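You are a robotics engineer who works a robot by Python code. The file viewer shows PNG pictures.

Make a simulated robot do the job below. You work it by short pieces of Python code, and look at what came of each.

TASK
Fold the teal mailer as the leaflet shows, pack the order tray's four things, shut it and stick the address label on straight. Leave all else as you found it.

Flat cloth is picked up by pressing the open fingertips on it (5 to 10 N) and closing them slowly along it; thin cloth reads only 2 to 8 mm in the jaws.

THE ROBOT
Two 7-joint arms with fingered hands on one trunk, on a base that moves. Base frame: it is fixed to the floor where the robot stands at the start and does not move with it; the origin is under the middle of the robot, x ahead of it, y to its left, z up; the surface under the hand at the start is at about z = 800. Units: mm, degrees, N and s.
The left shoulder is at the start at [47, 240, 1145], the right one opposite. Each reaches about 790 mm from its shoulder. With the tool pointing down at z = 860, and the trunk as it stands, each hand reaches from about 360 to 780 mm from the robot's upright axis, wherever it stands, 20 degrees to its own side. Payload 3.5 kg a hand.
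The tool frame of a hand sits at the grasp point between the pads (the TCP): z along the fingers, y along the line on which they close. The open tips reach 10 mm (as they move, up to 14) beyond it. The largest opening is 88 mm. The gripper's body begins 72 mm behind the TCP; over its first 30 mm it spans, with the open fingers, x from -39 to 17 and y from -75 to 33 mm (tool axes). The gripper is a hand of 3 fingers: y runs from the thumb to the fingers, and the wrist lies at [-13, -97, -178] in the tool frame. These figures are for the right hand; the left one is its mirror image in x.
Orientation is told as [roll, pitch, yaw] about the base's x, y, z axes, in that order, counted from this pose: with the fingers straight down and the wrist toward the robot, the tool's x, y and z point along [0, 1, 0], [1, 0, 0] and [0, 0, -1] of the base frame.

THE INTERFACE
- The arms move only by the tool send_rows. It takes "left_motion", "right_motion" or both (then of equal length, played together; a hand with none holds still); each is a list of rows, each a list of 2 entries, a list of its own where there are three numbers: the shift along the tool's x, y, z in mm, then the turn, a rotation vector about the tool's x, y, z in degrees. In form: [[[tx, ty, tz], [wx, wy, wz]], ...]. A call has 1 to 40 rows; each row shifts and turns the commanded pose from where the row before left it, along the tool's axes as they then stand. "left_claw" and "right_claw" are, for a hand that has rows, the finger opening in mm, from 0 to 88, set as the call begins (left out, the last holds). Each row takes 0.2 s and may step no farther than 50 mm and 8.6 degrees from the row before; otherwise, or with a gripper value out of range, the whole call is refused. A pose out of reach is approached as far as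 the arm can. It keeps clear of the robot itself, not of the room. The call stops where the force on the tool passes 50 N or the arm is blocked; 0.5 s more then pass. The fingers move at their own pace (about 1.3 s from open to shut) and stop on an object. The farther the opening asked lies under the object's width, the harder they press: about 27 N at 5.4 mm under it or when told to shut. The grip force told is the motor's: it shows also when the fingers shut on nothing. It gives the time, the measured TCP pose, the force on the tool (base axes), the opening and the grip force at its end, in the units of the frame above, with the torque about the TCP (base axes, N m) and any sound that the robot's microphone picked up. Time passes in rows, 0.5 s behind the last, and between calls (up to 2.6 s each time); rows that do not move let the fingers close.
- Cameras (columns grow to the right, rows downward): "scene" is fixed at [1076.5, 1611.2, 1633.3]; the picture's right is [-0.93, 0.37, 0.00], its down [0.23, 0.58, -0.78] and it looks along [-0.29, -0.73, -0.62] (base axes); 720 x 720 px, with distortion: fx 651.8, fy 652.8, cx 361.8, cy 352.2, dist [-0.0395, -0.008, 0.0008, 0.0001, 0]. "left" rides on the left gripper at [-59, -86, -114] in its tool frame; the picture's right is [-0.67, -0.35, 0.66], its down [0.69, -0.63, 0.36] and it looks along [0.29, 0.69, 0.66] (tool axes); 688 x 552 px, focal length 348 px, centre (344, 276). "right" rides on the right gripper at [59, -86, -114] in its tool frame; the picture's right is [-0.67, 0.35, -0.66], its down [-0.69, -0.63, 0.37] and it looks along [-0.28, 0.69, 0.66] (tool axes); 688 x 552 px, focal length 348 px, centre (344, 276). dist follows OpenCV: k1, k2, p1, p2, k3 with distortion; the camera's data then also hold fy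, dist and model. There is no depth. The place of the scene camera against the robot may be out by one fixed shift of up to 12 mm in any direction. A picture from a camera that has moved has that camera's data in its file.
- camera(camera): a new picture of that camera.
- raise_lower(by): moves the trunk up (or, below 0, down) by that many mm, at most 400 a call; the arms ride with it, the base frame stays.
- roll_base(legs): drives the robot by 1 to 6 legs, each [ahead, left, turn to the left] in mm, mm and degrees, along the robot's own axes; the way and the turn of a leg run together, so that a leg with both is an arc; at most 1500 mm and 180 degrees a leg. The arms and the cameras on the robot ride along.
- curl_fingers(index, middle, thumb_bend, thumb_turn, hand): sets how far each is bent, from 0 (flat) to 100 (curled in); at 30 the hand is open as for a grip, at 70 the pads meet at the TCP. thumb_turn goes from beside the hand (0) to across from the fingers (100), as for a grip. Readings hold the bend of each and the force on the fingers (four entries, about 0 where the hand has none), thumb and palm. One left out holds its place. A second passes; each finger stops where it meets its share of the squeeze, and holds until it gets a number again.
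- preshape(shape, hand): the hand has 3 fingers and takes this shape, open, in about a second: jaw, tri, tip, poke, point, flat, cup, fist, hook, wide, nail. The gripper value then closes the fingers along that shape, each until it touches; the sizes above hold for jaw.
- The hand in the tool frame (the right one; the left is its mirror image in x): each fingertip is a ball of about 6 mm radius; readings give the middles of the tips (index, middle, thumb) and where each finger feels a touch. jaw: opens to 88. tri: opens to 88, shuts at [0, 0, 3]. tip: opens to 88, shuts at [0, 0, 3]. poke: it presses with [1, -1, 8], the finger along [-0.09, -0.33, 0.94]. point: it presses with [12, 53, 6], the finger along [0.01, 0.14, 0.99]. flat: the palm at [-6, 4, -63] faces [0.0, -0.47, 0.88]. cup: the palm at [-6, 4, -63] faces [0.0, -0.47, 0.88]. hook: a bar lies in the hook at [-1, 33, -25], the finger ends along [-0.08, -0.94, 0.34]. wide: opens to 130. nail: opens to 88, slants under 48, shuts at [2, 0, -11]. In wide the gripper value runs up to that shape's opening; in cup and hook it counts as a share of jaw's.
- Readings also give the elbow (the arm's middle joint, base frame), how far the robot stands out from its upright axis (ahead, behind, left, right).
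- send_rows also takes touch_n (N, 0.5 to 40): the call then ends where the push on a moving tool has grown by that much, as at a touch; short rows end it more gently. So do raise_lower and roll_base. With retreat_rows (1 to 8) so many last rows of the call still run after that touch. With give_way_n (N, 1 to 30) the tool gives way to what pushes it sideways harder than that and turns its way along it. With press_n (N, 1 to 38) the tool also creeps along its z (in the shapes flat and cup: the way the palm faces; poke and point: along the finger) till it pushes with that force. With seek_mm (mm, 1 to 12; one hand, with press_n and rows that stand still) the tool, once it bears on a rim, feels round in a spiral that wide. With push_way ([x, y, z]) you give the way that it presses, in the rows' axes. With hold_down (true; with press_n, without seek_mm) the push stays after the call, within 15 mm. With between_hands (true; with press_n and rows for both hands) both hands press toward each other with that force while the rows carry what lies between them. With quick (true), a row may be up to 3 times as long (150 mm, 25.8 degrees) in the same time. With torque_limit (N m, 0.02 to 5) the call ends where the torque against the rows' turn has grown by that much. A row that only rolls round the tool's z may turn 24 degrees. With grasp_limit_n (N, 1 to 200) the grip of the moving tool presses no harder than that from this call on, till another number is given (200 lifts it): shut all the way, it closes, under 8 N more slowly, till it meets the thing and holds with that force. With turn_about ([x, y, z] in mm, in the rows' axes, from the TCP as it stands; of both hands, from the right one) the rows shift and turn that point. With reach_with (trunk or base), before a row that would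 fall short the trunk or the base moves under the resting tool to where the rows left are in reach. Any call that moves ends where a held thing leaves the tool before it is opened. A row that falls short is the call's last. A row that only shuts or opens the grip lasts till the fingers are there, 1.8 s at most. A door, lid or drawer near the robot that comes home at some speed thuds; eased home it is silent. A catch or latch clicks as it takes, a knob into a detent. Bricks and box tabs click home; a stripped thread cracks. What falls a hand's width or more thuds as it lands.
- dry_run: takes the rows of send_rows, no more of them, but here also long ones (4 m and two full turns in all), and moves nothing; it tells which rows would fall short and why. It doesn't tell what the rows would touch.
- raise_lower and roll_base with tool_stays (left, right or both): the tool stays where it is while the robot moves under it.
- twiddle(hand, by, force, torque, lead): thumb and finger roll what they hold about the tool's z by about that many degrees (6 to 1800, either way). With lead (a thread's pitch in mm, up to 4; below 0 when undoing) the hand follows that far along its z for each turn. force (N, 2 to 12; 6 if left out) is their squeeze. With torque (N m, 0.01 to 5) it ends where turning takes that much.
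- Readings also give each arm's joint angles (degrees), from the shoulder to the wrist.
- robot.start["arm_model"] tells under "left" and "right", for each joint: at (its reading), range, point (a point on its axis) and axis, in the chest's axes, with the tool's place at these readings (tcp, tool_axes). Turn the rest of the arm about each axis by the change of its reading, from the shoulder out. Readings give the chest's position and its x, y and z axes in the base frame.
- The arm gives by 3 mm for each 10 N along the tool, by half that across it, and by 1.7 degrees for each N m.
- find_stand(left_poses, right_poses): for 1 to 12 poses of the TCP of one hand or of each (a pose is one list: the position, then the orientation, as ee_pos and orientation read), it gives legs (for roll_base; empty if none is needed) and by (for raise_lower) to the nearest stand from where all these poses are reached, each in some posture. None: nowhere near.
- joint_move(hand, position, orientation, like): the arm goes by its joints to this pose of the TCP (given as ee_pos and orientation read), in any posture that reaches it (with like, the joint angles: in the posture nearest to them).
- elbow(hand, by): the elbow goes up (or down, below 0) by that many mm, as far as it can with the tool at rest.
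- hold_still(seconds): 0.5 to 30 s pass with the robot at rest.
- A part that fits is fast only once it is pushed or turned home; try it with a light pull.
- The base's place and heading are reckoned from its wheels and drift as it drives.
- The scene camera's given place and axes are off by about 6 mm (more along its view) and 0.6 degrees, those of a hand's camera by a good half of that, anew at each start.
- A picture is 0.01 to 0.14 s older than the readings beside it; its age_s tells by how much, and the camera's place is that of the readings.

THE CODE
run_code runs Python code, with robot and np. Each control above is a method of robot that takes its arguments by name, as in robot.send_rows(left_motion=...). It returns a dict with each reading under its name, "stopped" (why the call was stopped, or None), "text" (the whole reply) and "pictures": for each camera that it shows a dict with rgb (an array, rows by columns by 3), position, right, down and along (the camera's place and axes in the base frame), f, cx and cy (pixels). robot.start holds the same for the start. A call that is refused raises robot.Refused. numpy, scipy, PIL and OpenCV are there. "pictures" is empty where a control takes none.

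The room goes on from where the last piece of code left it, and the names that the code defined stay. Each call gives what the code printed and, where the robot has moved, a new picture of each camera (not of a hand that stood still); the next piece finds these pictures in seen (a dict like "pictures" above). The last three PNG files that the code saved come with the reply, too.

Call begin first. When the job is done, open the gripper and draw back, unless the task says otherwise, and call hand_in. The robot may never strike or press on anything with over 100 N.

Request:
begin()

```text
The code runs in /workdir/runs/start0.
time: 0.0
left_ee_pos: [360.3, 413.5, 1087.5]
left_orientation: [-0.1, 0.1, 0.1]
left_force: [0.6, -0.3, -0.9]
left_torque: [0.02, -0.02, -0.02]
left_finger_gap: 87.4
left_gripper_force: 0.0
left_shape: jaw
left_bend: [30.0, 30.0, 30.0, 97.0]
left_finger forces: [0.0, 0.0, 0.0, 0.0, 0.1, 0.0]
left_fingertips: [[-4.2, 49.0, 2.6], [9.7, 49.2, 3.4], [0.5, -50.0, 1.1]]
left_joint angles: [-15.9, 86.6, 52.7, 130.8, 117.2, -100.6, 65.6]
left_elbow: [41.3, 543.3, 1151.1]
right_ee_pos: [447.6, 50.5, 1067.8]
right_orientation: [-0.1, 0.1, 0.0]
right_force: [-0.5, 0.2, -0.1]
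right_torque: [0.01, -0.01, 0.04]
right_finger_gap: 87.4
right_gripper_force: 0.0
right_shape: jaw
right_bend: [30.0, 30.0, 30.0, 97.0]
right_finger forces: [0.1, 0.0, 0.0, 0.1, 0.0, 0.0]
right_fingertips: [[5.4, 49.2, 1.5], [-9.0, 50.0, 3.5], [-0.7, -50.6, 1.3]]
right_joint angles: [123.8, 38.7, -89.2, 111.6, -130.3, 93.2, -104.9]
right_elbow: [338.1, -265.0, 1314.9]
trunk travel left (down, up): [-225.0, 230.0]
robot x, y, heading: [0.0, 3.0, -0.3]
stands out: [512.0, 230.0, 628.0, 302.0]
chest position: [14.7, 20.5, 1150.0]
chest axes: [[0.9899, -0.0026, -0.142], [0.0, 0.9998, -0.018], [0.1421, 0.0178, 0.9897]]
at 0 s; pictures: scene, right, left
```

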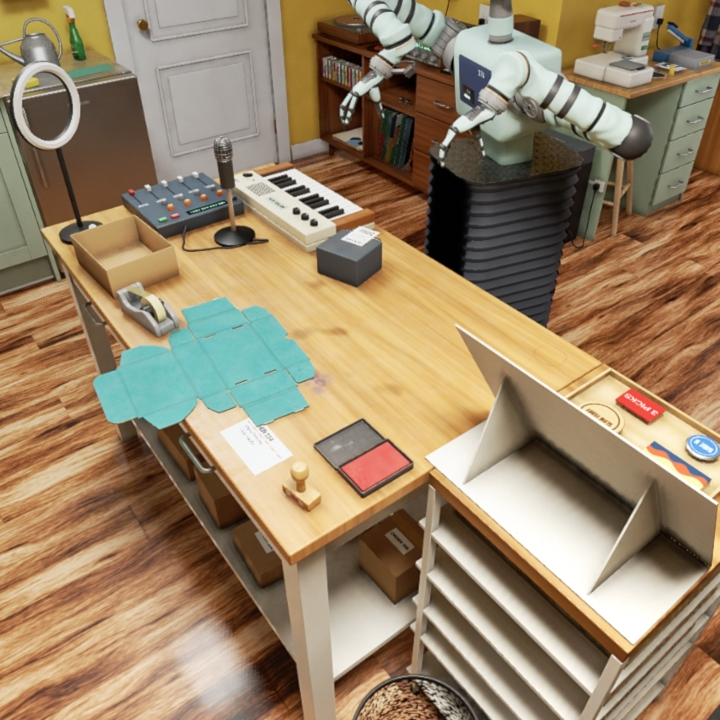

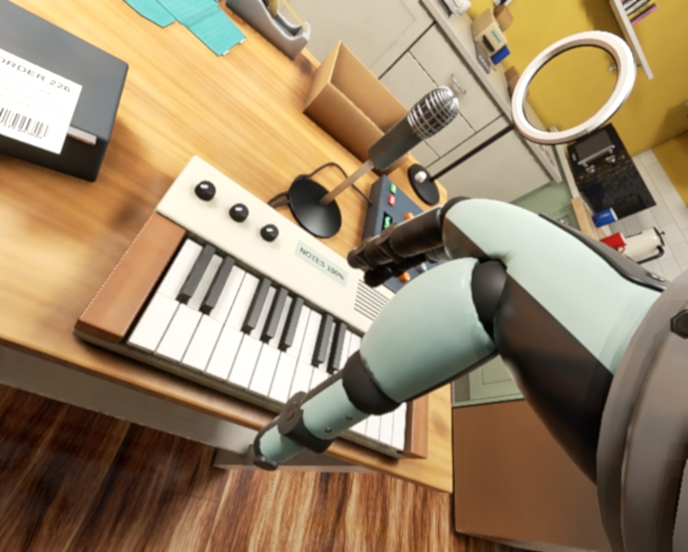

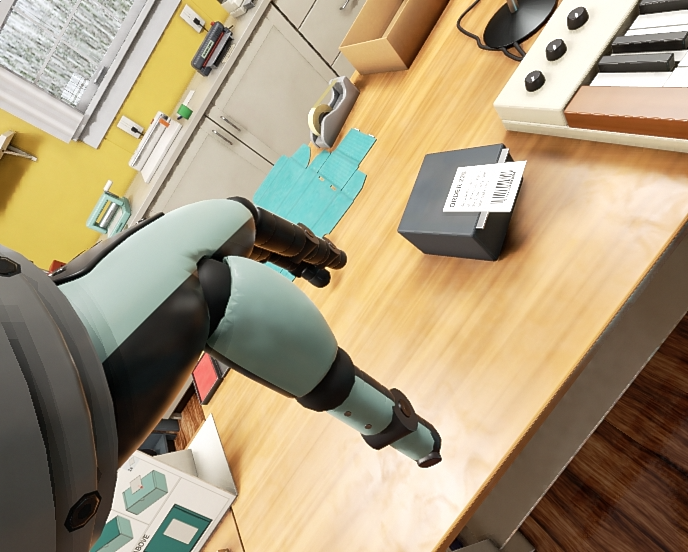

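```python
import numpy as np, cv2, json
from PIL import Image
s=robot.start
print(s.keys())
for k,v in s['pictures'].items():
    print(k,{a:(b if a!='rgb' else b.shape) for a,b in v.items()})
print(json.dumps(s['arm_model'],default=str))
im=s['pictures']['scene']['rgb']
Image.fromarray(im[270:520,70:430]).resize((1440,1000),Image.LANCZOS).save('a.png')
Image.fromarray(im[310:660,410:720]).resize((1240,1400),Image.LANCZOS).save('b.png')
import os; print(os.listdir('.'))
```

```text
dict_keys(['stopped', 'text', 'time', 'left_ee_pos', 'left_orientation', 'left_force', 'left_torque', 'left_finger_gap', 'left_gripper_force', 'left_shape', 'left_bend', 'left_finger forces', 'left_fingertips', 'left_joint angles', 'left_elbow', 'right_ee_pos', 'right_orientation', 'right_force', 'right_torque', 'right_finger_gap', 'right_gripper_force', 'right_shape', 'right_bend', 'right_finger forces', 'right_fingertips', 'right_joint angles', 'right_elbow', 'trunk travel left (down, up)', 'robot x, y, heading', 'stands out', 'chest position', 'chest axes', 'pictures', 'arm_model'])
scene {'position': array([1076.5, 1611.2, 1633.3]), 'right': array([-0.9301,  0.3672,  0.    ]), 'down': array([ 0.2285,  0.5789, -0.7827]), 'along': array([-0.2874, -0.728 , -0.6224]), 'f': 651.8, 'cx': 361.8, 'cy': 352.2, 'fy': 652.8, 'dist': array([-0.0395, -0.008 ,  0.0008,  0.0001,  0.    ]), 'model': 'radial', 'age_s': 0.063, 'rgb': (720, 720, 3)}
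right {'position': array([ 362.8,  111. , 1180.2]), 'right': array([ 0.349 , -0.6696,  0.6557]), 'down': array([-0.6299, -0.6857, -0.3649]), 'along': array([ 0.6939, -0.2856, -0.6611]), 'f': 347.9, 'cx': 344.0, 'cy': 276.0, 'age_s': 0.027, 'rgb': (552, 688, 3)}
left {'position': array([ 274.6,  353.3, 1201. ]), 'right': array([-0.3511, -0.6702, -0.6539]), 'down': array([-0.6296,  0.6858, -0.3649]), 'along': array([ 0.693 ,  0.2836, -0.6628]), 'f': 347.9, 'cx': 344.0, 'cy': 276.0, 'age_s': 0.026, 'rgb': (552, 688, 3)}
{"left": {"at": [-15.88, 86.64, 52.7, 130.79, 117.24, -100.65, 65.63], "range": [[-66.0, 170.0], [-23.0, 147.0], [-147.0, 147.0], [2.0, 144.0], [-164.0, 164.0], [-164.0, 164.0], [-172.0, 172.0]], "point": [[37.1, 152.4, 1.3], [31.5, 219.5, 3.2], [22.6, 309.4, 0.7], [24.5, 521.8, 12.4], [97.4, 492.5, 67.4], [225.5, 380.2, 161.1], [264.5, 381.7, 122.3]], "axis": [[0.0031, -0.9499, -0.3125], [0.9622, 0.0879, -0.2577], [0.0985, -0.9947, 0.0283], [0.6116, 0.0381, -0.7903], [-0.6587, 0.5778, -0.4819], [-0.9093, -0.3538, -0.2191], [-0.7091, -0.0276, 0.7046]], "slides": [false, false, false, false, false, false, false], "tcp": [346.7, 373.7, -1.5], "tool_axes": [[-0.0043, 0.9994, 0.0348], [0.9899, -0.0007, 0.1421], [0.142, 0.035, -0.9893]]}, "right": {"at": [123.82, 38.69, -89.19, 111.64, -130.31, 93.18, -104.92], "range": [[-66.0, 170.0], [-23.0, 147.0], [-147.0, 147.0], [2.0, 144.0], [-164.0, 164.0], [-164.0, 164.0], [-172.0, 172.0]], "point": [[38.0, -193.6, -4.8], [54.6, -252.3, 23.8], [124.4, -270.9, 78.1], [295.6, -286.7, 203.4], [318.4, -194.0, 194.3], [316.2, -6.8, 142.0], [355.3, -5.2, 103.3]], "axis": [[0.0018, -0.9605, 0.2784], [0.5591, -0.2299, -0.7966], [0.772, -0.2059, 0.6013], [-0.5634, 0.2164, 0.7974], [-0.0112, 0.963, -0.2692], [-0.2355, 0.2544, -0.938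], [0.7098, 0.0281, -0.7038]], "slides": [false, false, false, false, false, false, false], "tcp": [437.5, 12.1, -19.6], "tool_axes": [[-0.0051, 0.9994, 0.0347], [0.9897, 0.0001, 0.1431], [0.143, 0.0351, -0.9891]]}}
['now.json', '.link', '.new', 'a.png', '.mark', '.shown', 'printed.txt', 'pics', 'b.png']
at 0 s; pictures: a.png, b.png
```

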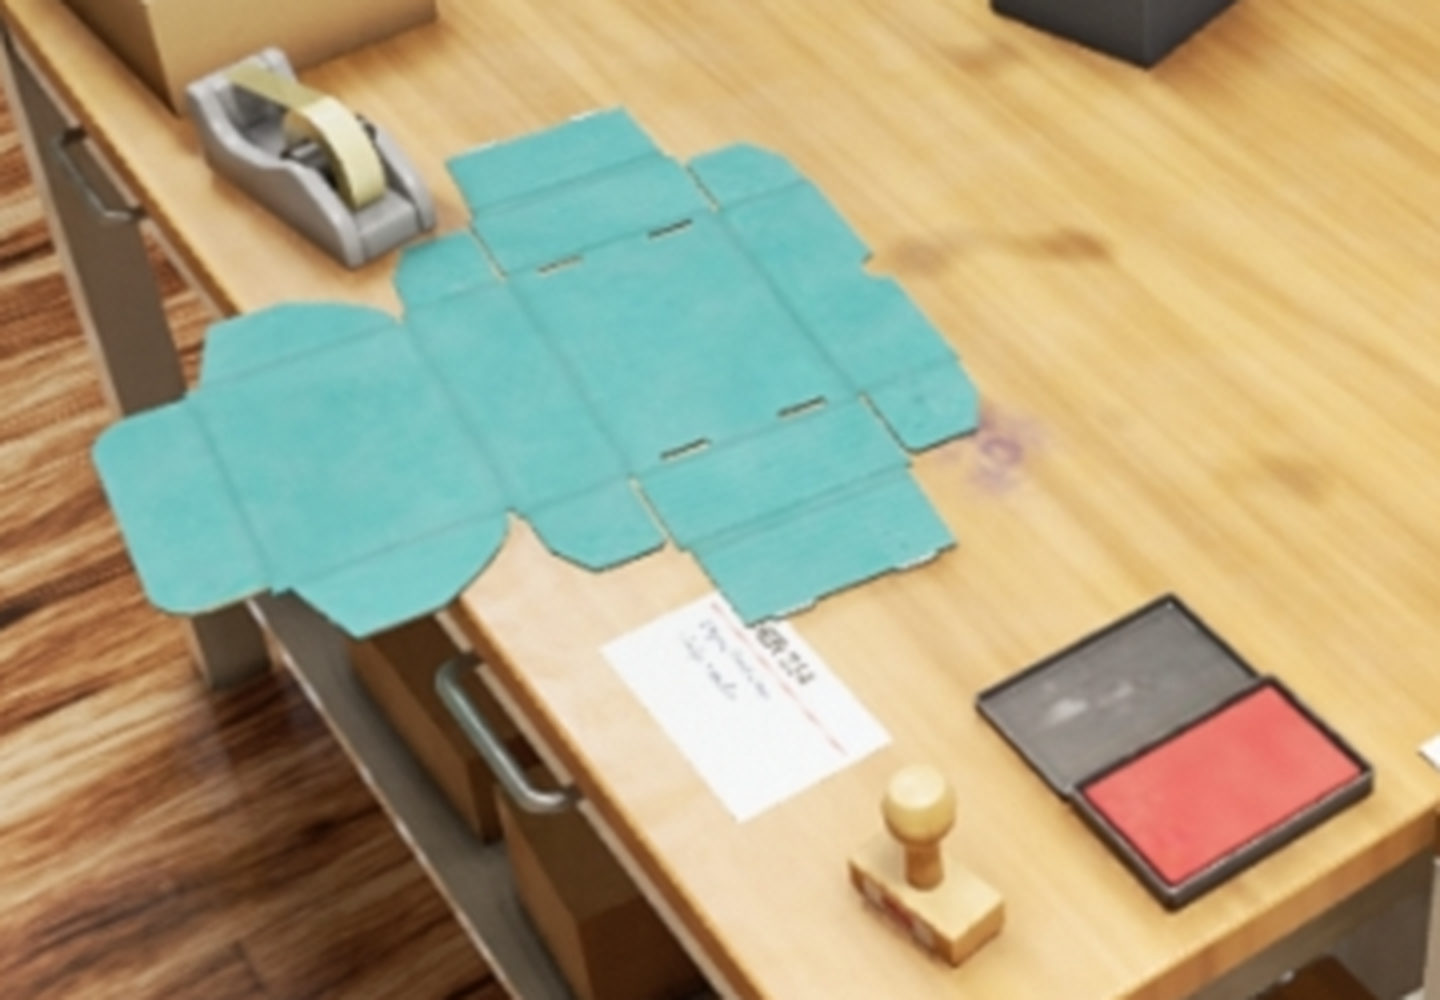

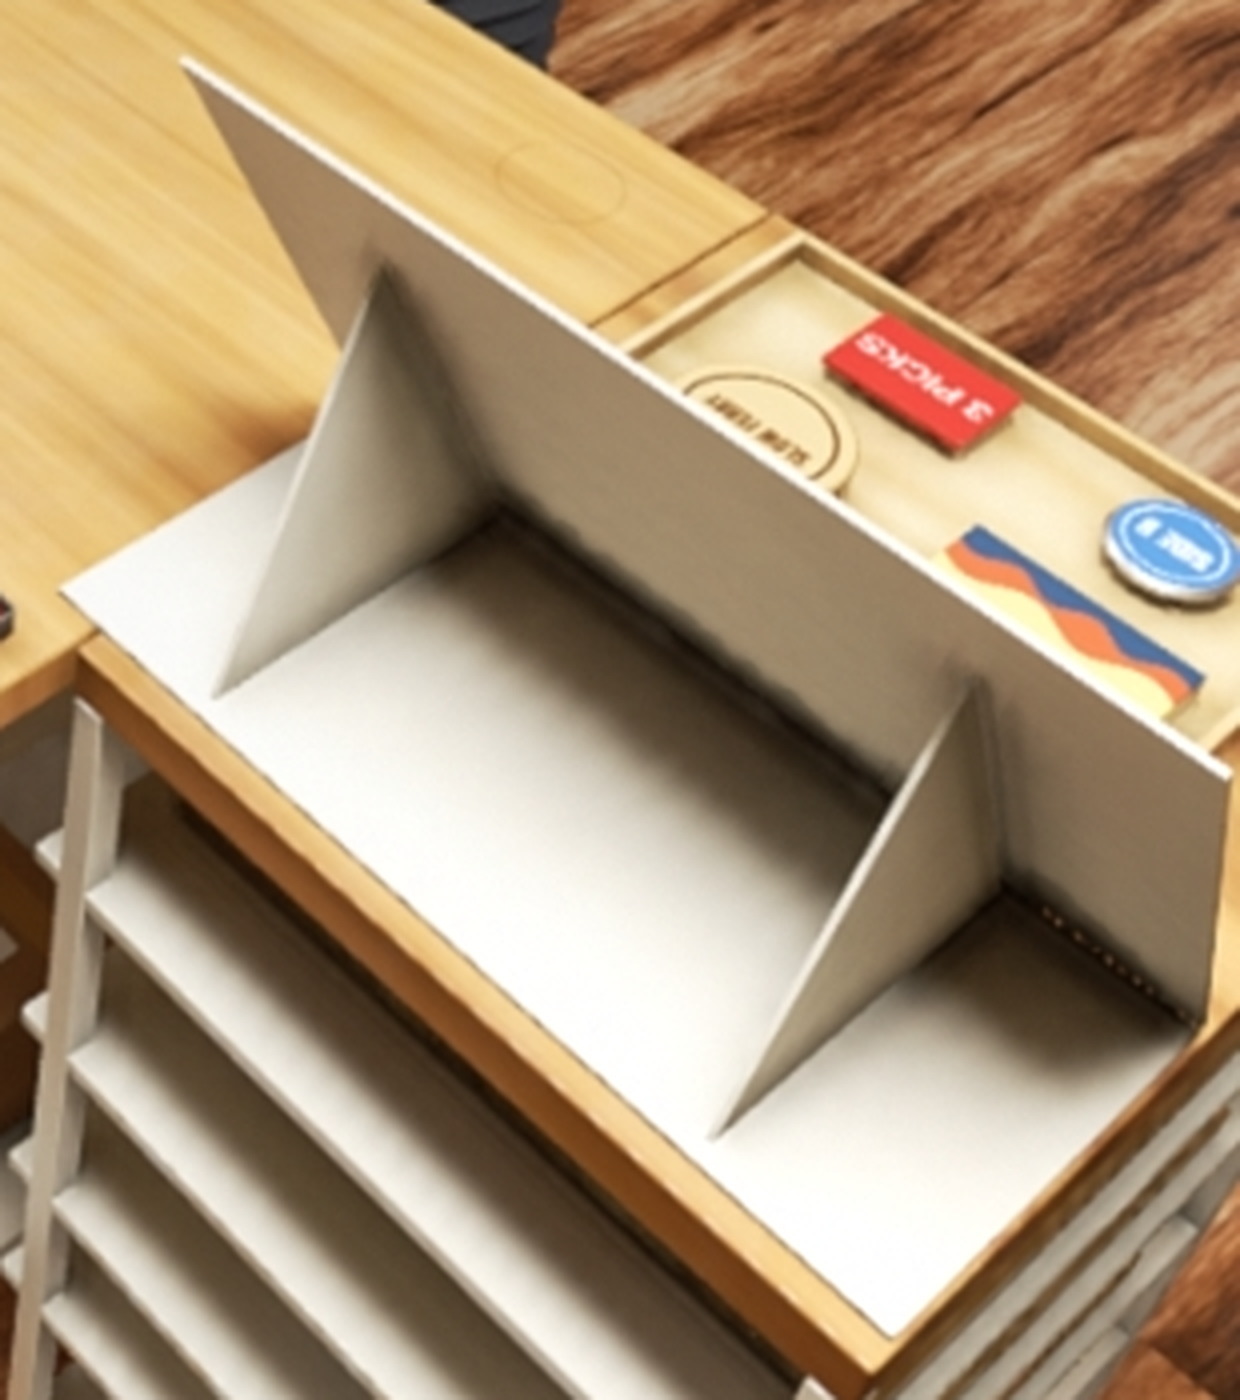

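```python
lib = r'''
import numpy as np, cv2
from PIL import Image, ImageDraw
from scipy.spatial.transform import Rotation as Rot
R0=np.array([[0,1,0],[1,0,0],[0,0,-1.]]).T
def o2R(o): return Rot.from_euler('xyz',o,degrees=True).as_matrix()@R0
def R2o(R): return Rot.from_matrix(R@R0.T).as_euler('xyz',degrees=True)
def unit(v):
    v=np.array(v,float); return v/np.linalg.norm(v)
def camR(c):
    M=np.array([c['right'],c['down'],c['along']],float)
    u,_,vt=np.linalg.svd(M); return u@vt
def camK(c):
    return np.array([[c['f'],0,c['cx']],[0,c.get('fy',c['f']),c['cy']],[0,0,1.]])
def ray(c,u,v):
    d=np.array(c.get('dist',np.zeros(5)),float)
    p=cv2.undistortPoints(np.array([[[u,v]]],float),camK(c),d)[0,0]
    return unit(camR(c).T@np.array([p[0],p[1],1]))
def bp(c,u,v,z):
    r=ray(c,u,v); o=np.array(c['position'],float)
    return o+r*(z-o[2])/r[2]
def proj(c,P):
    P=np.atleast_2d(np.array(P,float))
    Q=(P-np.array(c['position']))@camR(c).T
    d=np.array(c.get('dist',np.zeros(5)),float)
    x=Q[:,0]/Q[:,2]; y=Q[:,1]/Q[:,2]; r2=x*x+y*y
    k=1+d[0]*r2+d[1]*r2**2+d[4]*r2**3
    xd=x*k+2*d[2]*x*y+d[3]*(r2+2*x*x); yd=y*k+d[2]*(r2+2*y*y)+2*d[3]*x*y
    K=camK(c)
    out=np.stack([K[0,0]*xd+K[0,2],K[1,1]*yd+K[1,2]],1)
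    out[Q[:,2]<=1]=-1e4
    return out
def tri(obs):
    A=np.zeros((3,3)); b=np.zeros(3)
    for c,u,v in obs:
        r=ray(c,u,v); M=np.eye(3)-np.outer(r,r); A+=M; b+=M@np.array(c['position'])
    P=np.linalg.solve(A,b)
    return P,[float(np.linalg.norm(np.cross(P-np.array(c['position']),ray(c,u,v)))) for c,u,v in obs]
def crop(c,u0,v0,u1,v1,s,fn,grid=0):
    im=c['rgb'] if isinstance(c,dict) else c
    I=Image.fromarray(im[v0:v1,u0:u1]).resize((int((u1-u0)*s),int((v1-v0)*s)),Image.LANCZOS)
    if grid:
        D=ImageDraw.Draw(I)
        for u in range((u0//grid+1)*grid,u1,grid):
            D.line([((u-u0+.5)*s,0),((u-u0+.5)*s,8)],fill=(255,0,0)); D.text(((u-u0+.5)*s+2,8),str(u),fill=(255,0,0))
        for v in range((v0//grid+1)*grid,v1,grid):
            D.line([(0,(v-v0+.5)*s),(8,(v-v0+.5)*s)],fill=(255,0,0)); D.text((10,(v-v0+.5)*s-5),str(v),fill=(255,0,0))
    I.save(fn)
def ortho(c,x0,x1,y0,y1,z,s,fn=None,grid=50):
    # top view: up = +x, left = +y
    H=int((x1-x0)*s); W=int((y1-y0)*s)
    xs=x1-(np.arange(H)+.5)/s; ys=y1-(np.arange(W)+.5)/s
    X,Y=np.meshgrid(xs,ys,indexing='ij')
    uv=proj(c,np.stack([X.ravel(),Y.ravel(),np.full(X.size,z)],1)).reshape(H,W,2).astype(np.float32)
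    im=cv2.remap(c['rgb'],uv[...,0],uv[...,1],cv2.INTER_CUBIC)
    if fn:
        I=Image.fromarray(im); D=ImageDraw.Draw(I,'RGBA')
        if grid:
            for x in np.arange(np.ceil(x0/grid)*grid,x1,grid):
                D.line([(0,(x1-x)*s),(W,(x1-x)*s)],fill=(255,0,0,70)); D.text((2,(x1-x)*s),'%d'%x,fill=(255,0,0,255))
            for y in np.arange(np.ceil(y0/grid)*grid,y1,grid):
                D.line([((y1-y)*s,0),((y1-y)*s,H)],fill=(255,0,0,70)); D.text(((y1-y)*s+2,2),'%d'%y,fill=(255,0,0,255))
        I.save(fn)
    return im
'''
open('lib.py','w').write(lib); exec(lib)
sc0=robot.start['pictures']['scene']
ortho(sc0,200,1250,-500,1500,800,0.8,'a.png',100)
ortho(robot.start['pictures']['left'],200,1250,-500,1500,800,0.8,'b.png',100)
```

```text
at 0 s; pictures: a.png, b.png
```

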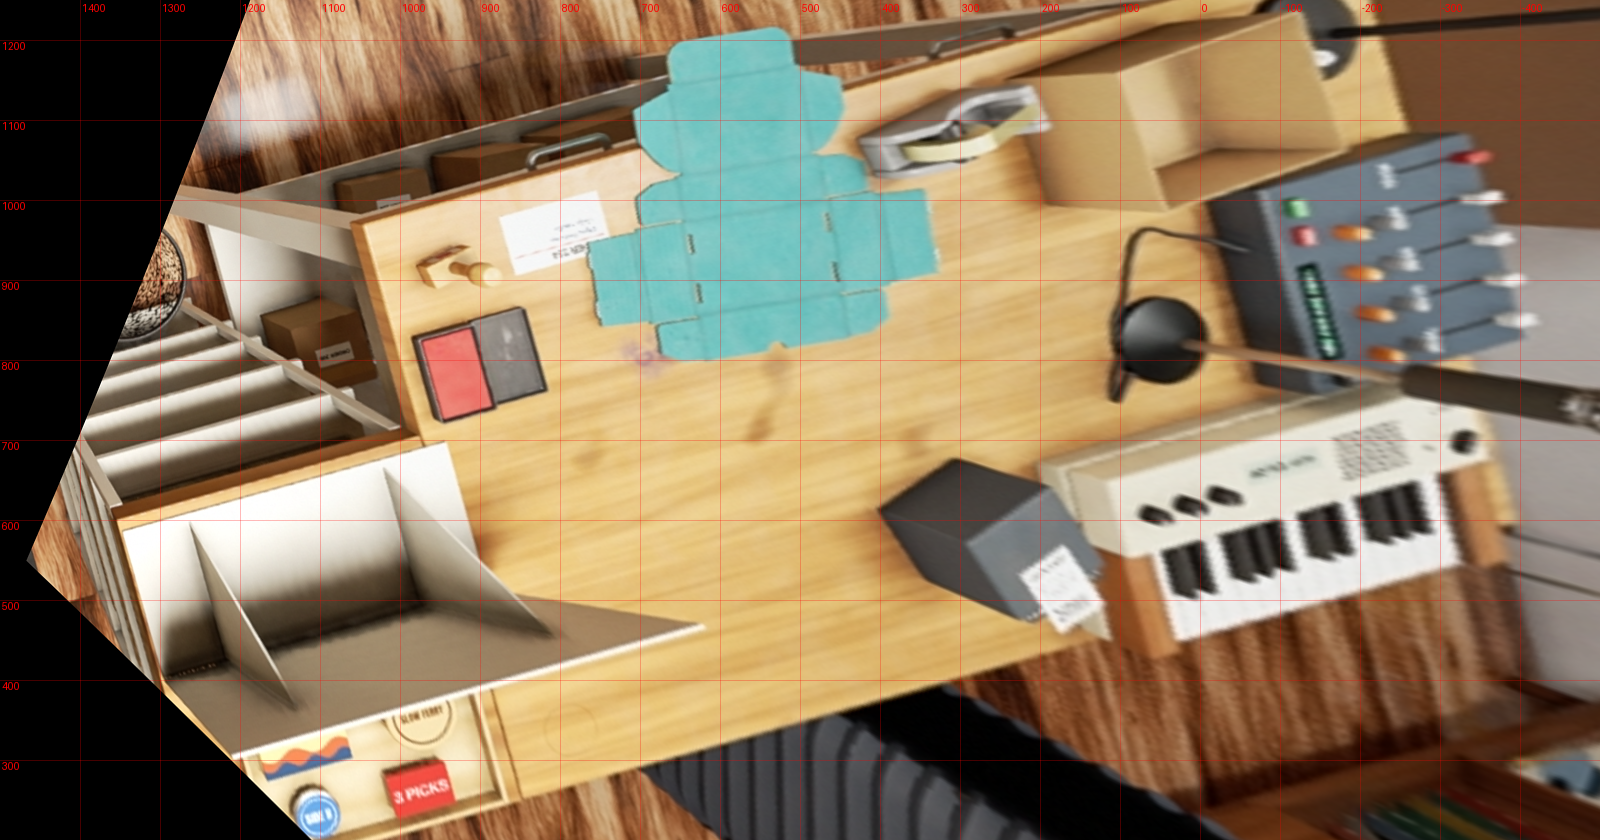

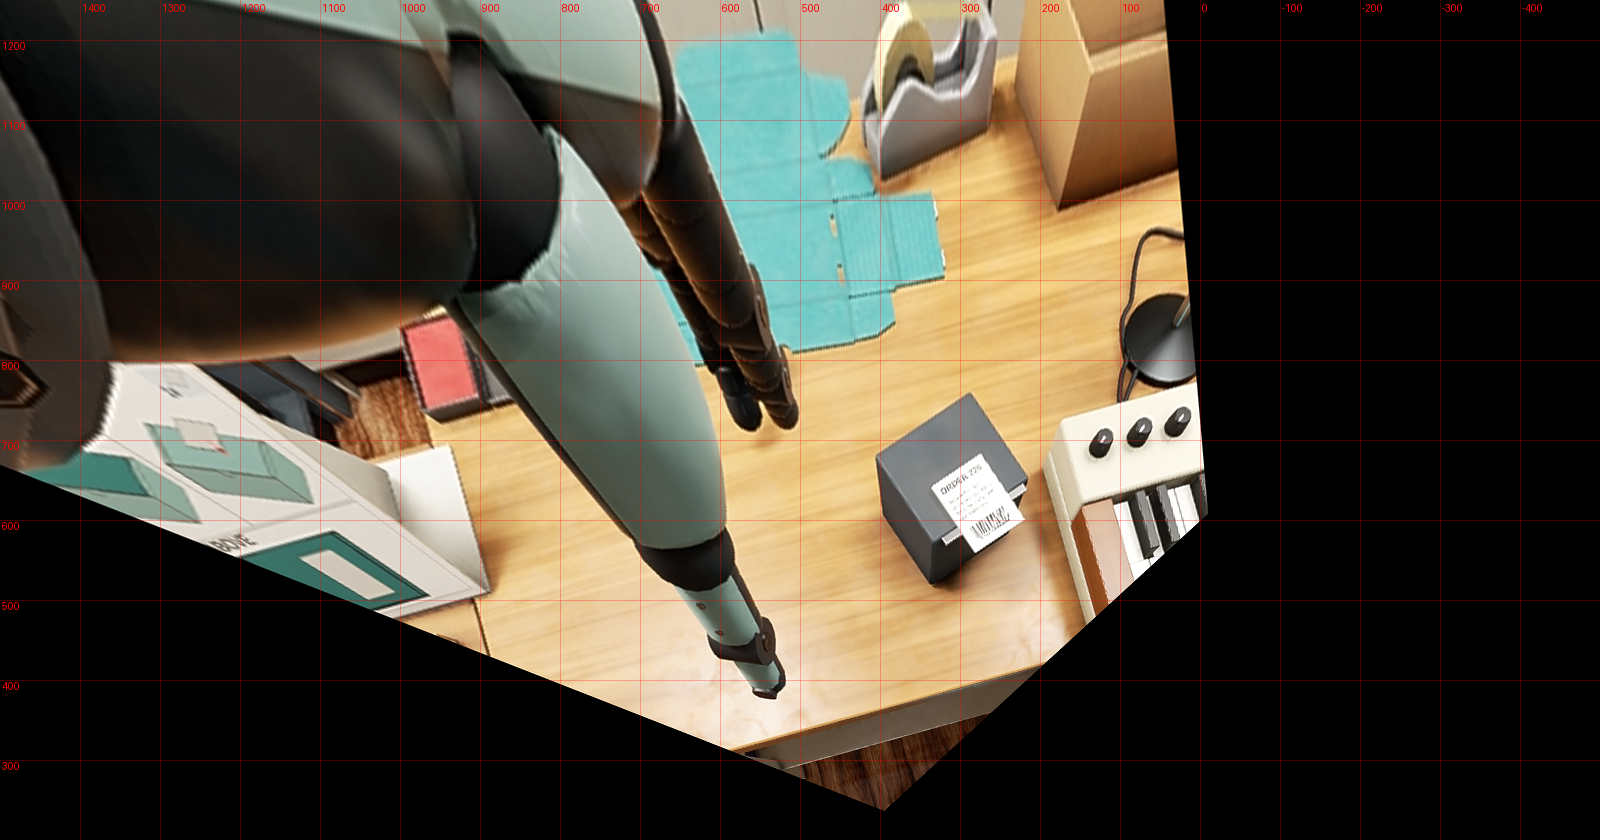

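```python
lib2 = r'''
class S: pass
G=S(); G.last=robot.start; G.cmd={}; G.log=[]
def upd(r):
    G.last=r; return r
def pose(h,r=None):
    r=r or G.last
    return np.array(r[h+'_ee_pos'],float), o2R(r[h+'_orientation'])
def brief(r=None,hands=('left','right')):
    r=r or G.last
    s='t=%.1f stop=%s'%(r['time'],r['stopped'])
    for h in hands:
        s+='\n %s p=%s o=%s F=%s gap=%s gf=%s ff=%s'%(h[0].upper(),r[h+'_ee_pos'],r[h+'_orientation'],r[h+'_force'],r[h+'_finger_gap'],r[h+'_gripper_force'],r[h+'_finger forces'])
    known=set(robot.start.keys())
    for k in r:
        if k not in known: s+='\n %s: %s'%(k,r[k])
    print(s)
def interp(p0,Ra,p1,Rb,n):
    w=Rot.from_matrix(Ra.T@Rb).as_rotvec()
    return [(p0+(p1-p0)*(i/n),Ra@Rot.from_rotvec(w*i/n).as_matrix()) for i in range(1,n+1)]
def nsteps(p0,Ra,p1,Rb,mm,dg):
    a=np.degrees(np.linalg.norm(Rot.from_matrix(Ra.T@Rb).as_rotvec()))
    return max(1,int(np.ceil(max(np.linalg.norm(p1-p0)/mm,a/dg))))
def torows(p,R,path):
    rows=[]
    for q,Q in path:
        rows.append([[float(a) for a in R.T@(q-p)],[float(a) for a in np.degrees(Rot.from_matrix(R.T@Q).as_rotvec())]])
        p,R=q,Q
    return rows
Z=[[0,0,0],[0,0,0]]
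def dry(h,p1,R1):
    p,R=pose(h)
    path=interp(p,R,np.array(p1,float),R1,min(40,nsteps(p,R,np.array(p1,float),R1,40,8)))
    r=robot.dry_run(**{h+'_motion':torows(p,R,path)})
    return r['text']
def cam(n):
    r=robot.camera(camera=n); return r['pictures'][n]
'''
open('lib2.py','w').write(lib2); exec(lib2)
# table edge direction
e1=bp(sc0,380,230,800); e2=bp(sc0,600,362,800); print(e1,e2,np.degrees(np.arctan2(*(e1-e2)[:2])))
r=upd(robot.roll_base(legs=[[-60,0,0],[0,0,14],[60,420,0]]))
print(r['text'])
```

```text
[452.24704833 163.39263791 800.        ] [254.20934291 843.19053677 800.        ] 163.7581814368591
time: 4.7
left_ee_pos: [145.5, 908.1, 1083.5]
left_orientation: [-0.1, 0.0, 13.8]
left_force: [0.0, 0.0, 0.5]
left_torque: [0.02, 0.02, 0.0]
left_finger_gap: 87.4
left_gripper_force: 0.0
left_shape: jaw
left_bend: [30.0, 30.0, 30.0, 97.0]
left_finger forces: [0.0, 0.0, 0.0, 0.0, 0.0, 0.0]
left_fingertips: [[-4.2, 49.0, 2.6], [9.7, 49.2, 3.4], [0.5, -50.0, 1.1]]
left_joint angles: [-16.1, 83.4, 52.6, 128.9, 117.0, -101.1, 61.7]
left_elbow: [-199.6, 954.8, 1134.6]
right_ee_pos: [316.1, 578.2, 1065.6]
right_orientation: [-0.1, 0.1, 14.0]
right_force: [0.0, -0.5, -0.3]
right_torque: [-0.01, 0.0, -0.02]
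right_finger_gap: 87.5
right_gripper_force: 0.2
right_shape: jaw
right_bend: [30.0, 30.0, 30.0, 97.0]
right_finger forces: [0.1, 0.1, 0.0, 0.1, 0.0, 0.0]
right_fingertips: [[5.4, 49.2, 1.5], [-9.0, 50.0, 3.5], [-0.7, -50.6, 1.3]]
right_joint angles: [124.8, 35.1, -89.3, 108.4, -129.7, 94.1, -105.5]
right_elbow: [281.3, 266.1, 1315.1]
trunk travel left (down, up): [-225.0, 230.0]
robot x, y, heading: [-104.2, 422.3, 14.0]
stands out: [511.0, 253.0, 608.0, 309.0]
chest position: [-91.0, 427.2, 1147.3]
chest axes: [[0.9606, 0.2387, -0.1422], [-0.2414, 0.9704, -0.0017], [0.1376, 0.036, 0.9898]]
at 5 s; pictures: scene, right, left
```

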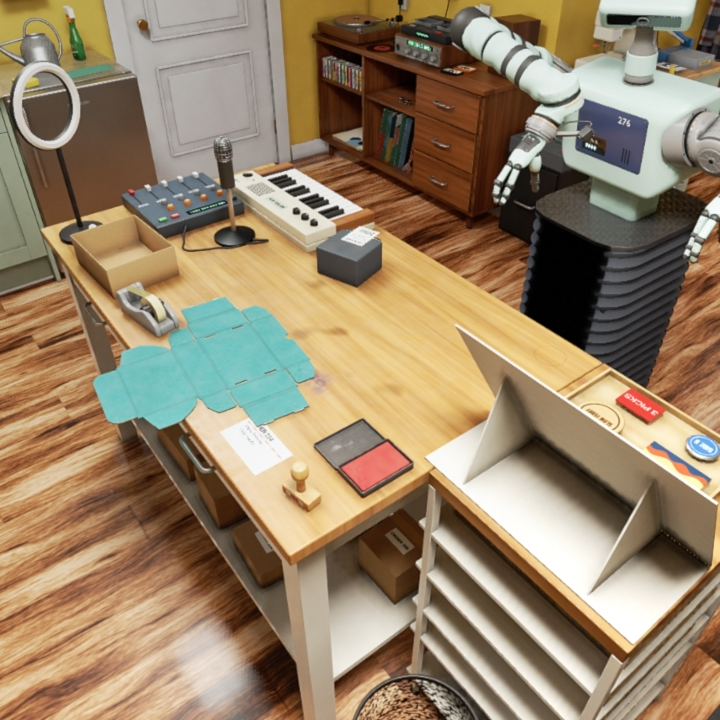

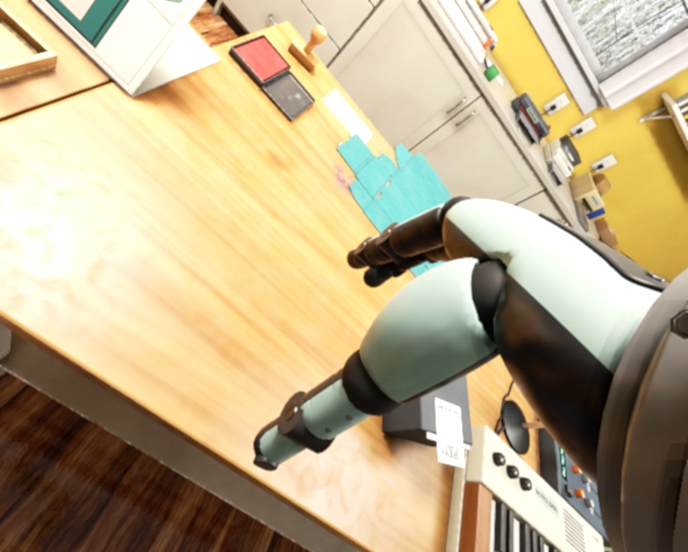

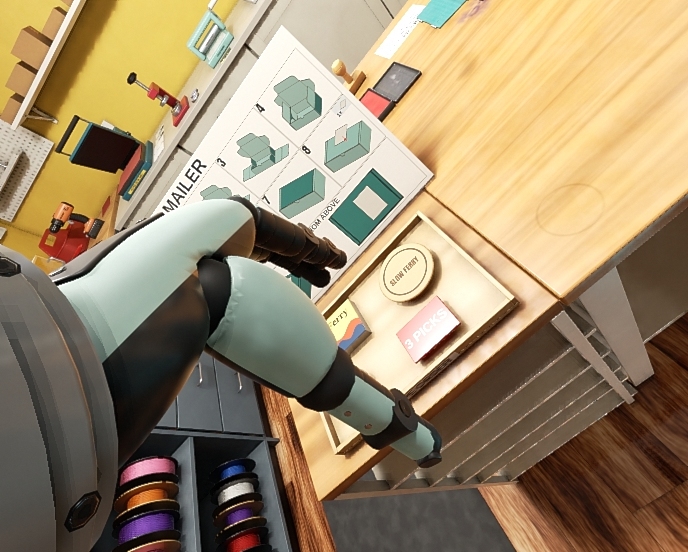

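```python
lib3 = r'''
CAMT={}
for h in ('left','right'):
    c=robot.start['pictures'][h]; p,R=pose(h,robot.start)
    CAMT[h]=(R.T@(c['position']-p), camR(c)@R)
def lookpose(h,C,T,Rn,uv=None):
    if uv is None: uv=(470,170) if h=='left' else (218,170)
    t,M=CAMT[h]
    d=Rn@M.T@unit([(uv[0]-344)/347.9,(uv[1]-276)/347.9,1])
    e=unit(np.array(T,float)-np.array(C,float))
    ax=np.cross(d,e); a=np.arctan2(np.linalg.norm(ax),d@e)
    R=Rot.from_rotvec(unit(ax)*a).as_matrix()@Rn
    return np.array(C,float)-R@t,R
def run(paths,claw=None,start=None,**kw):
    # paths: dict hand-> list of (p,R)
    n=max(len(v) for v in paths.values())
    rows={}
    for h,pa in paths.items():
        p,R=(start or {}).get(h) or pose(h)
        rr=torows(p,R,pa); rr+= [Z]*(n-len(rr)); rows[h]=rr
    for i in range(0,n,40):
        a={h+'_motion':rows[h][i:i+40] for h in rows}
        if claw and i==0:
            for h,v in claw.items(): a[h+'_claw']=v
        r=upd(robot.send_rows(**a,**kw))
        if r['stopped']: break
    return r
def mkpath(h,wps,mm=30,dg=6,start=None):
    p,R=start or pose(h); path=[]
    for q,Q in wps:
        q=p if q is None else np.array(q,float); Q=R if Q is None else Q
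        path+=interp(p,R,q,Q,nsteps(p,R,q,Q,mm,dg)); p,R=q,Q
    return path
def go(h,p=None,R=None,mm=30,dg=6,claw=None,**kw):
    return run({h:mkpath(h,[(p,R)],mm,dg)},claw=None if claw is None else {h:claw},**kw)
def gow(h,wps,mm=30,dg=6,claw=None,**kw):
    return run({h:mkpath(h,wps,mm,dg)},claw=None if claw is None else {h:claw},**kw)
def planeview(c,O,ex,ey,w,hh,s,fn):
    W=int(w*s);H=int(hh*s)
    U,V=np.meshgrid((np.arange(W)+.5)/s,(np.arange(H)+.5)/s)
    P=np.array(O)[None]+U.ravel()[:,None]*np.array(ex)[None]+V.ravel()[:,None]*np.array(ey)[None]
    uv=proj(c,P).reshape(H,W,2).astype(np.float32)
    im=cv2.remap(c['rgb'],uv[...,0],uv[...,1],cv2.INTER_CUBIC)
    if fn: Image.fromarray(im).save(fn)
    return im
'''
open('lib3.py','w').write(lib3); exec(lib3)
cl=seen['left']
TR,e=tri([(sc0,456,325),(cl,284,26)]); print(TR,e)
BR=bp(cl,433,176,800); print(BR)
TL=bp(sc0,717,503,TR[2]); print(TL)
ctr=(TL+BR)/2; print(ctr)
p,R=lookpose('left',[130,960,1130],ctr,o2R([0,-15,45]))
print(p,R2o(R)); print(dry('left',p,R))
```

```text
[ 654.86843485  927.97580242 1057.08877872] [0.1316754484802991, 0.13167544848074675]
[503.68519886 888.39593471 800.        ]
[ 541.28245223 1332.74298844 1057.08877872]
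[ 522.48382554 1110.56946158  928.54438936]
[ 199.38304019 1067.90228    1044.0123747 ] [ -7.05641355 -18.65396715  36.30280085]
every row is in reach
left fingertips at the last pose, as now bent (base frame): [[238.0, 1091.0, 1060.0], [231.0, 1103.0, 1058.0], [159.0, 1040.0, 1029.0]]
at 5 s; pictures: scene
```

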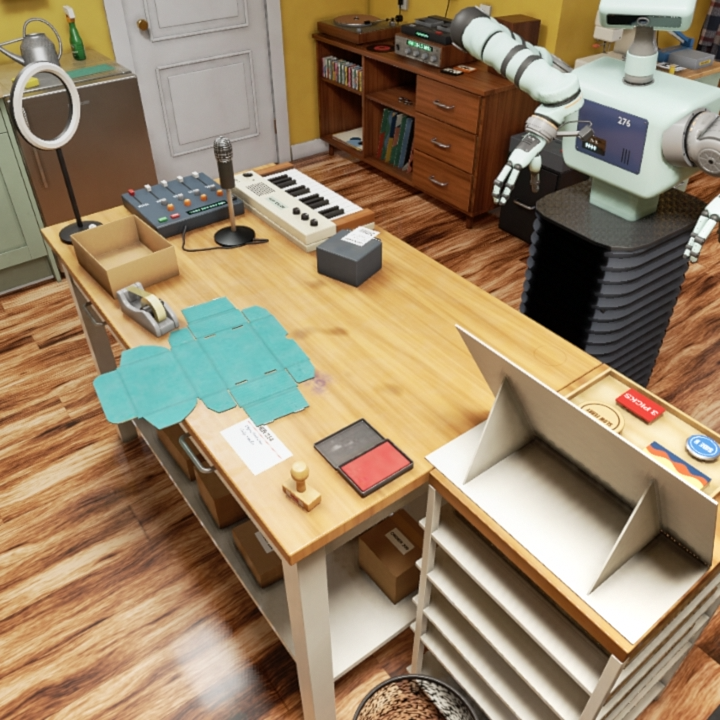

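```python
p,R=lookpose('left',[210,1010,1130],ctr,o2R([0,-15,45]))
r=go('left',p,R); brief()
c=r['pictures']['left']
ex=unit(TR-TL); ey=unit((BR-TR)-ex*((BR-TR)@ex))
planeview(c,TL-10*ex-10*ey,ex,ey,440,320,3.5,'a.png')
```

```text
t=7.0 stop=None
 L p=[274.1, 1109.8, 1031.0] o=[-7.5, -12.1, 34.4] F=[-0.9, 0.6, -0.2] gap=87.7 gf=0.2 ff=[0.0, 0.0, 0.1, 0.0, 0.0, 0.0]
 R p=[316.1, 578.4, 1065.6] o=[-0.1, 0.1, 14.0] F=[0.7, -0.4, -0.4] gap=87.5 gf=0.1 ff=[0.1, 0.0, 0.1, 0.0, 0.0, 0.1]
 left joints allow a turn about the tool's z of: [80.0, -100.0]
Traceback (most recent call last):
  File "code5", line 4, in <module>
    c=r['pictures']['left']
      ~~~~~~~~~~~~~^^^^^^^^
KeyError: 'left'
at 7 s; pictures: scene, left
```

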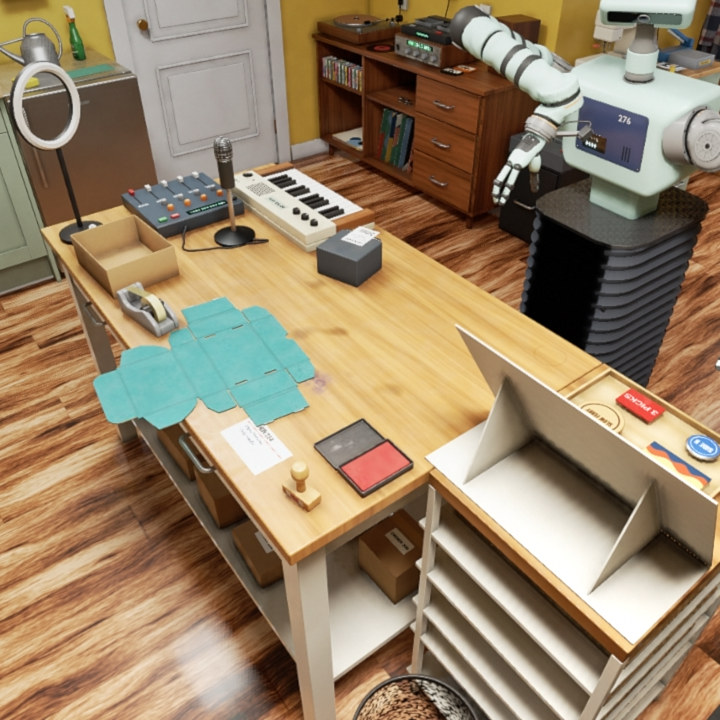

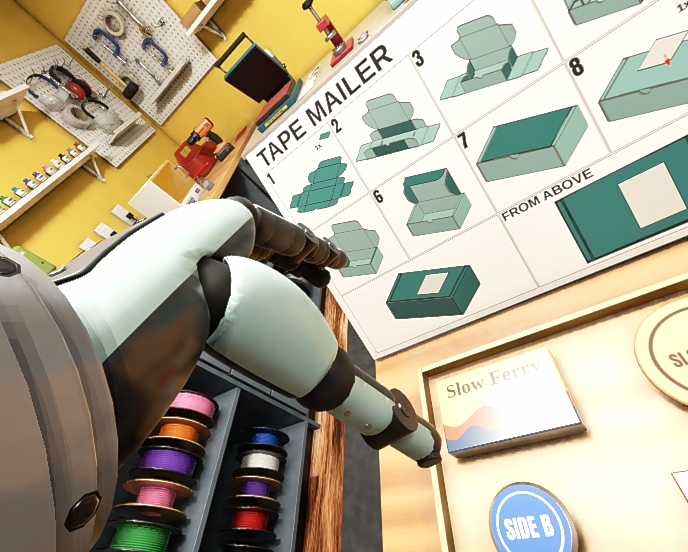

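```python
ex=unit(TR-TL); ey=unit((BR-TR)-ex*((BR-TR)@ex)); nrm=np.cross(ey,ex); print(nrm)
if nrm[2]<0: nrm=-nrm
c=seen['left']
planeview(c,TL-10*ex-10*ey,ex,ey,440,320,3.5,'a.png')
LP={}
for nm,(a,b) in {'L':(110,120),'R':(310,120)}.items():
    T=TL+a*ex+b*ey
    C=T+nrm*215+np.array([-30,-15,0])
    p,R=lookpose('left',C,T,o2R([0,-15,35]))
    print(p,R2o(R),(p-TL)@nrm,dry('left',p,R))
    LP[nm]=(p,R)
```

```text
[-0.82276287 -0.23088415  0.51937824]
[ 379.02915859 1249.92928098  980.76547992] [ -3.95278345 -17.69617186  30.39158607] 112.97569832590555 left hand would fall short: row 4, 5 (row 4: the arm is stretched; short by 3.0 mm and 0.0 degrees; no clear posture reaches the last pose from here; it does with the base 71.0 mm ahead and 71.0 to the left; with reach_with the robot looks for a place from which the rows are in reach)
left fingertips at the last pose, as now bent (base frame): [[421.0, 1269.0, 997.0], [415.0, 1282.0, 995.0], [337.0, 1226.0, 967.0]]
[ 433.06593829 1057.36753389  980.76547992] [ -3.95278345 -17.69617186  30.39158607] 112.97569832590553 every row is in reach
left fingertips at the last pose, as now bent (base frame): [[475.0, 1077.0, 996.0], [469.0, 1089.0, 994.0], [391.0, 1033.0, 966.0]]
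at 7 s; pictures: scene, a.png
```

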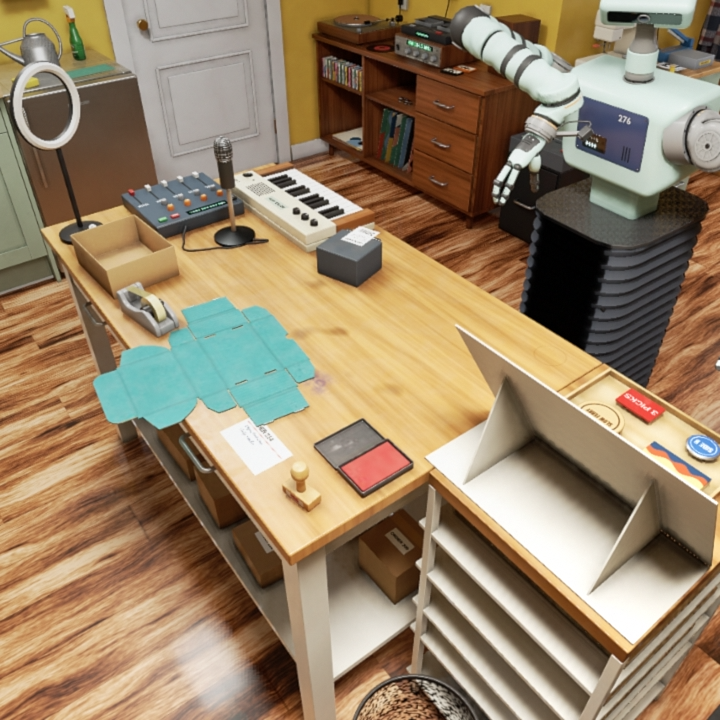

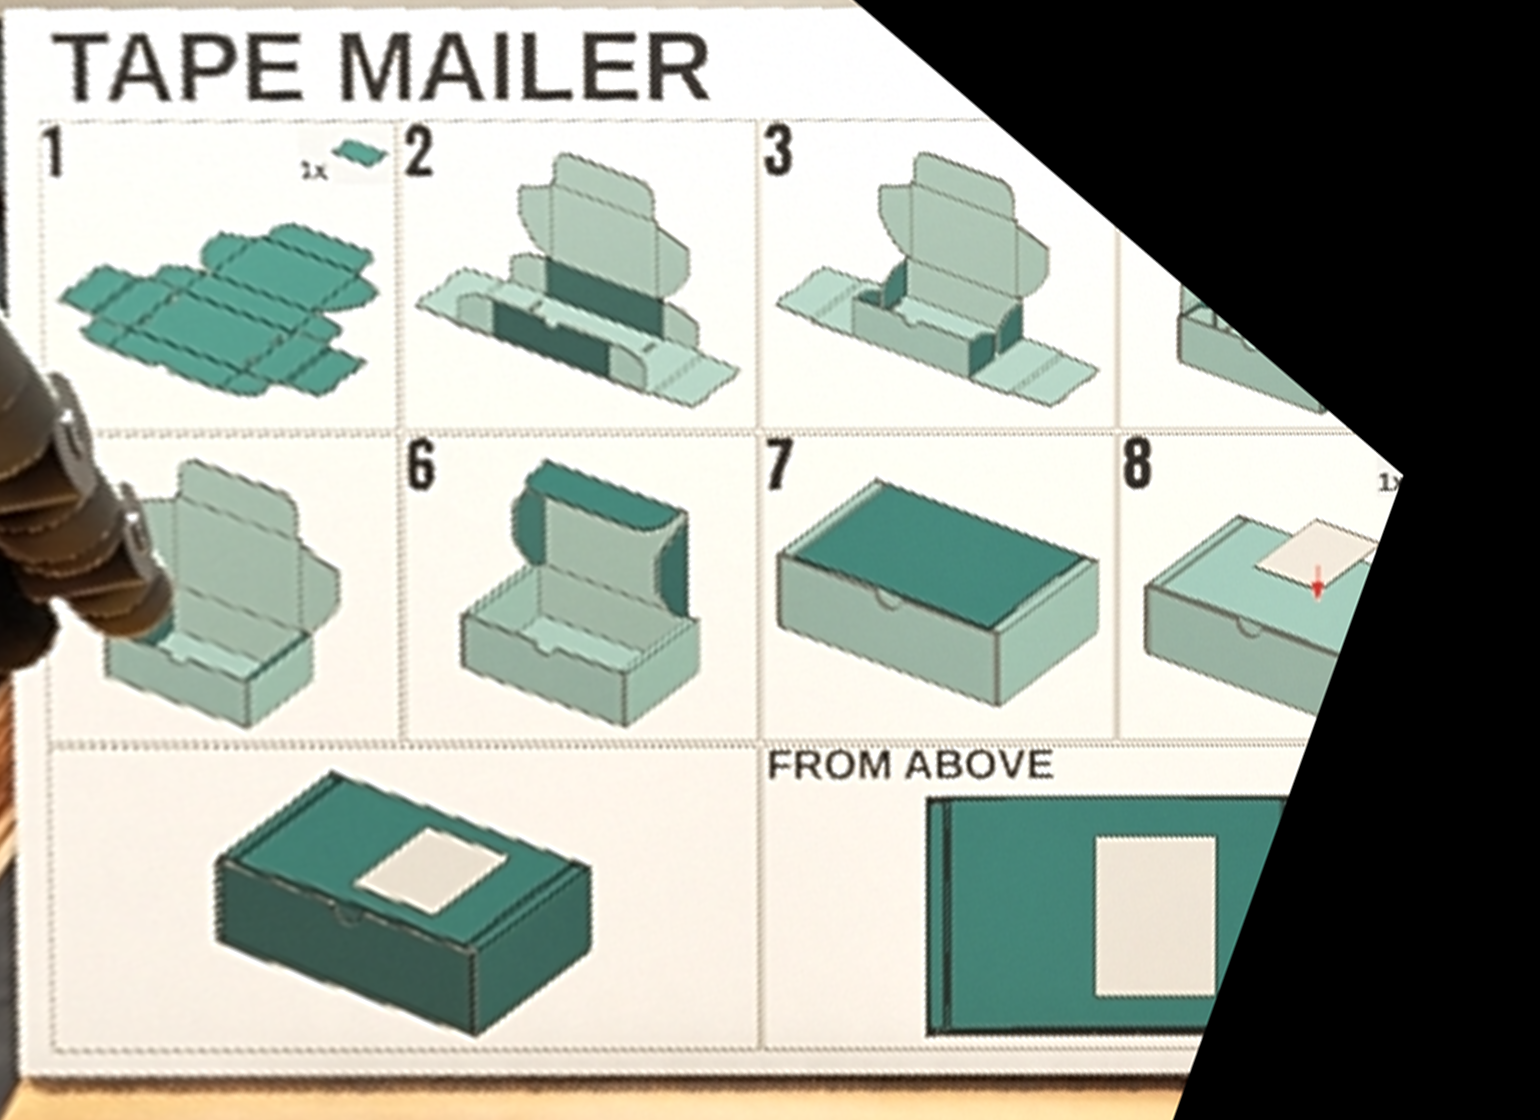

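```python
LV={}
for nm,(a,b,d) in {'L':(120,130,235),'R':(320,130,235),'B':(310,215,225)}.items():
    T=TL+a*ex+b*ey
    C=T+nrm*d+np.array([-20,-15,10])
    p,R=lookpose('left',C,T,o2R([0,-15,35]),uv=(450,190))
    print(p,(p-TL)@nrm)
    r=go('left',p,R); brief(hands=['left'])
    LV[nm]=cam('left')
planeview(LV['L'],TL-10*ex-10*ey,ex,ey,250,230,6,'a.png')
planeview(LV['R'],TL+190*ex-10*ey,ex,ey,250,230,6,'b.png')
planeview(LV['B'],TL+190*ex+90*ey,ex,ey,250,220,6,'c.png')
```

```text
[ 372.17672759 1226.68282257  985.62128574] 126.50286294559874
t=8.8 stop=None
 L p=[357.9, 1212.1, 992.0] o=[-5.7, -14.4, 28.9] F=[-0.1, 1.0, -1.0] gap=87.7 gf=0.0 ff=[0.1, 0.0, 0.1, 0.1, 0.0, 0.0]
 left hand out of reach, approached as far as the arm can: row 6 (row 6: the arm is stretched; short by 24.0 mm and 1.0 degrees)
 left joints allow a turn about the tool's z of: [0.0, 0.0]
[ 426.21350728 1034.12107549  985.62128574] 126.50286294559876
t=11.4 stop=None
 L p=[422.3, 1031.2, 989.5] o=[-4.9, -14.8, 28.0] F=[-0.3, -0.4, -0.7] gap=87.7 gf=0.0 ff=[0.0, 0.0, 0.0, 0.1, 0.0, 0.0]
 left joints allow a turn about the tool's z of: [60.0, -100.0]
[ 389.15107695 1034.30113496  907.90192022] 116.58913429487914
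t=12.5 stop=None
 L p=[390.3, 1034.6, 906.0] o=[-5.0, -14.9, 27.9] F=[0.0, 0.1, -0.1] gap=87.7 gf=0.0 ff=[0.0, 0.1, 0.0, 0.1, 0.0, 0.0]
 left joints allow a turn about the tool's z of: [70.0, -120.0]
at 12 s; pictures: scene, left, a.png, b.png, c.png
```

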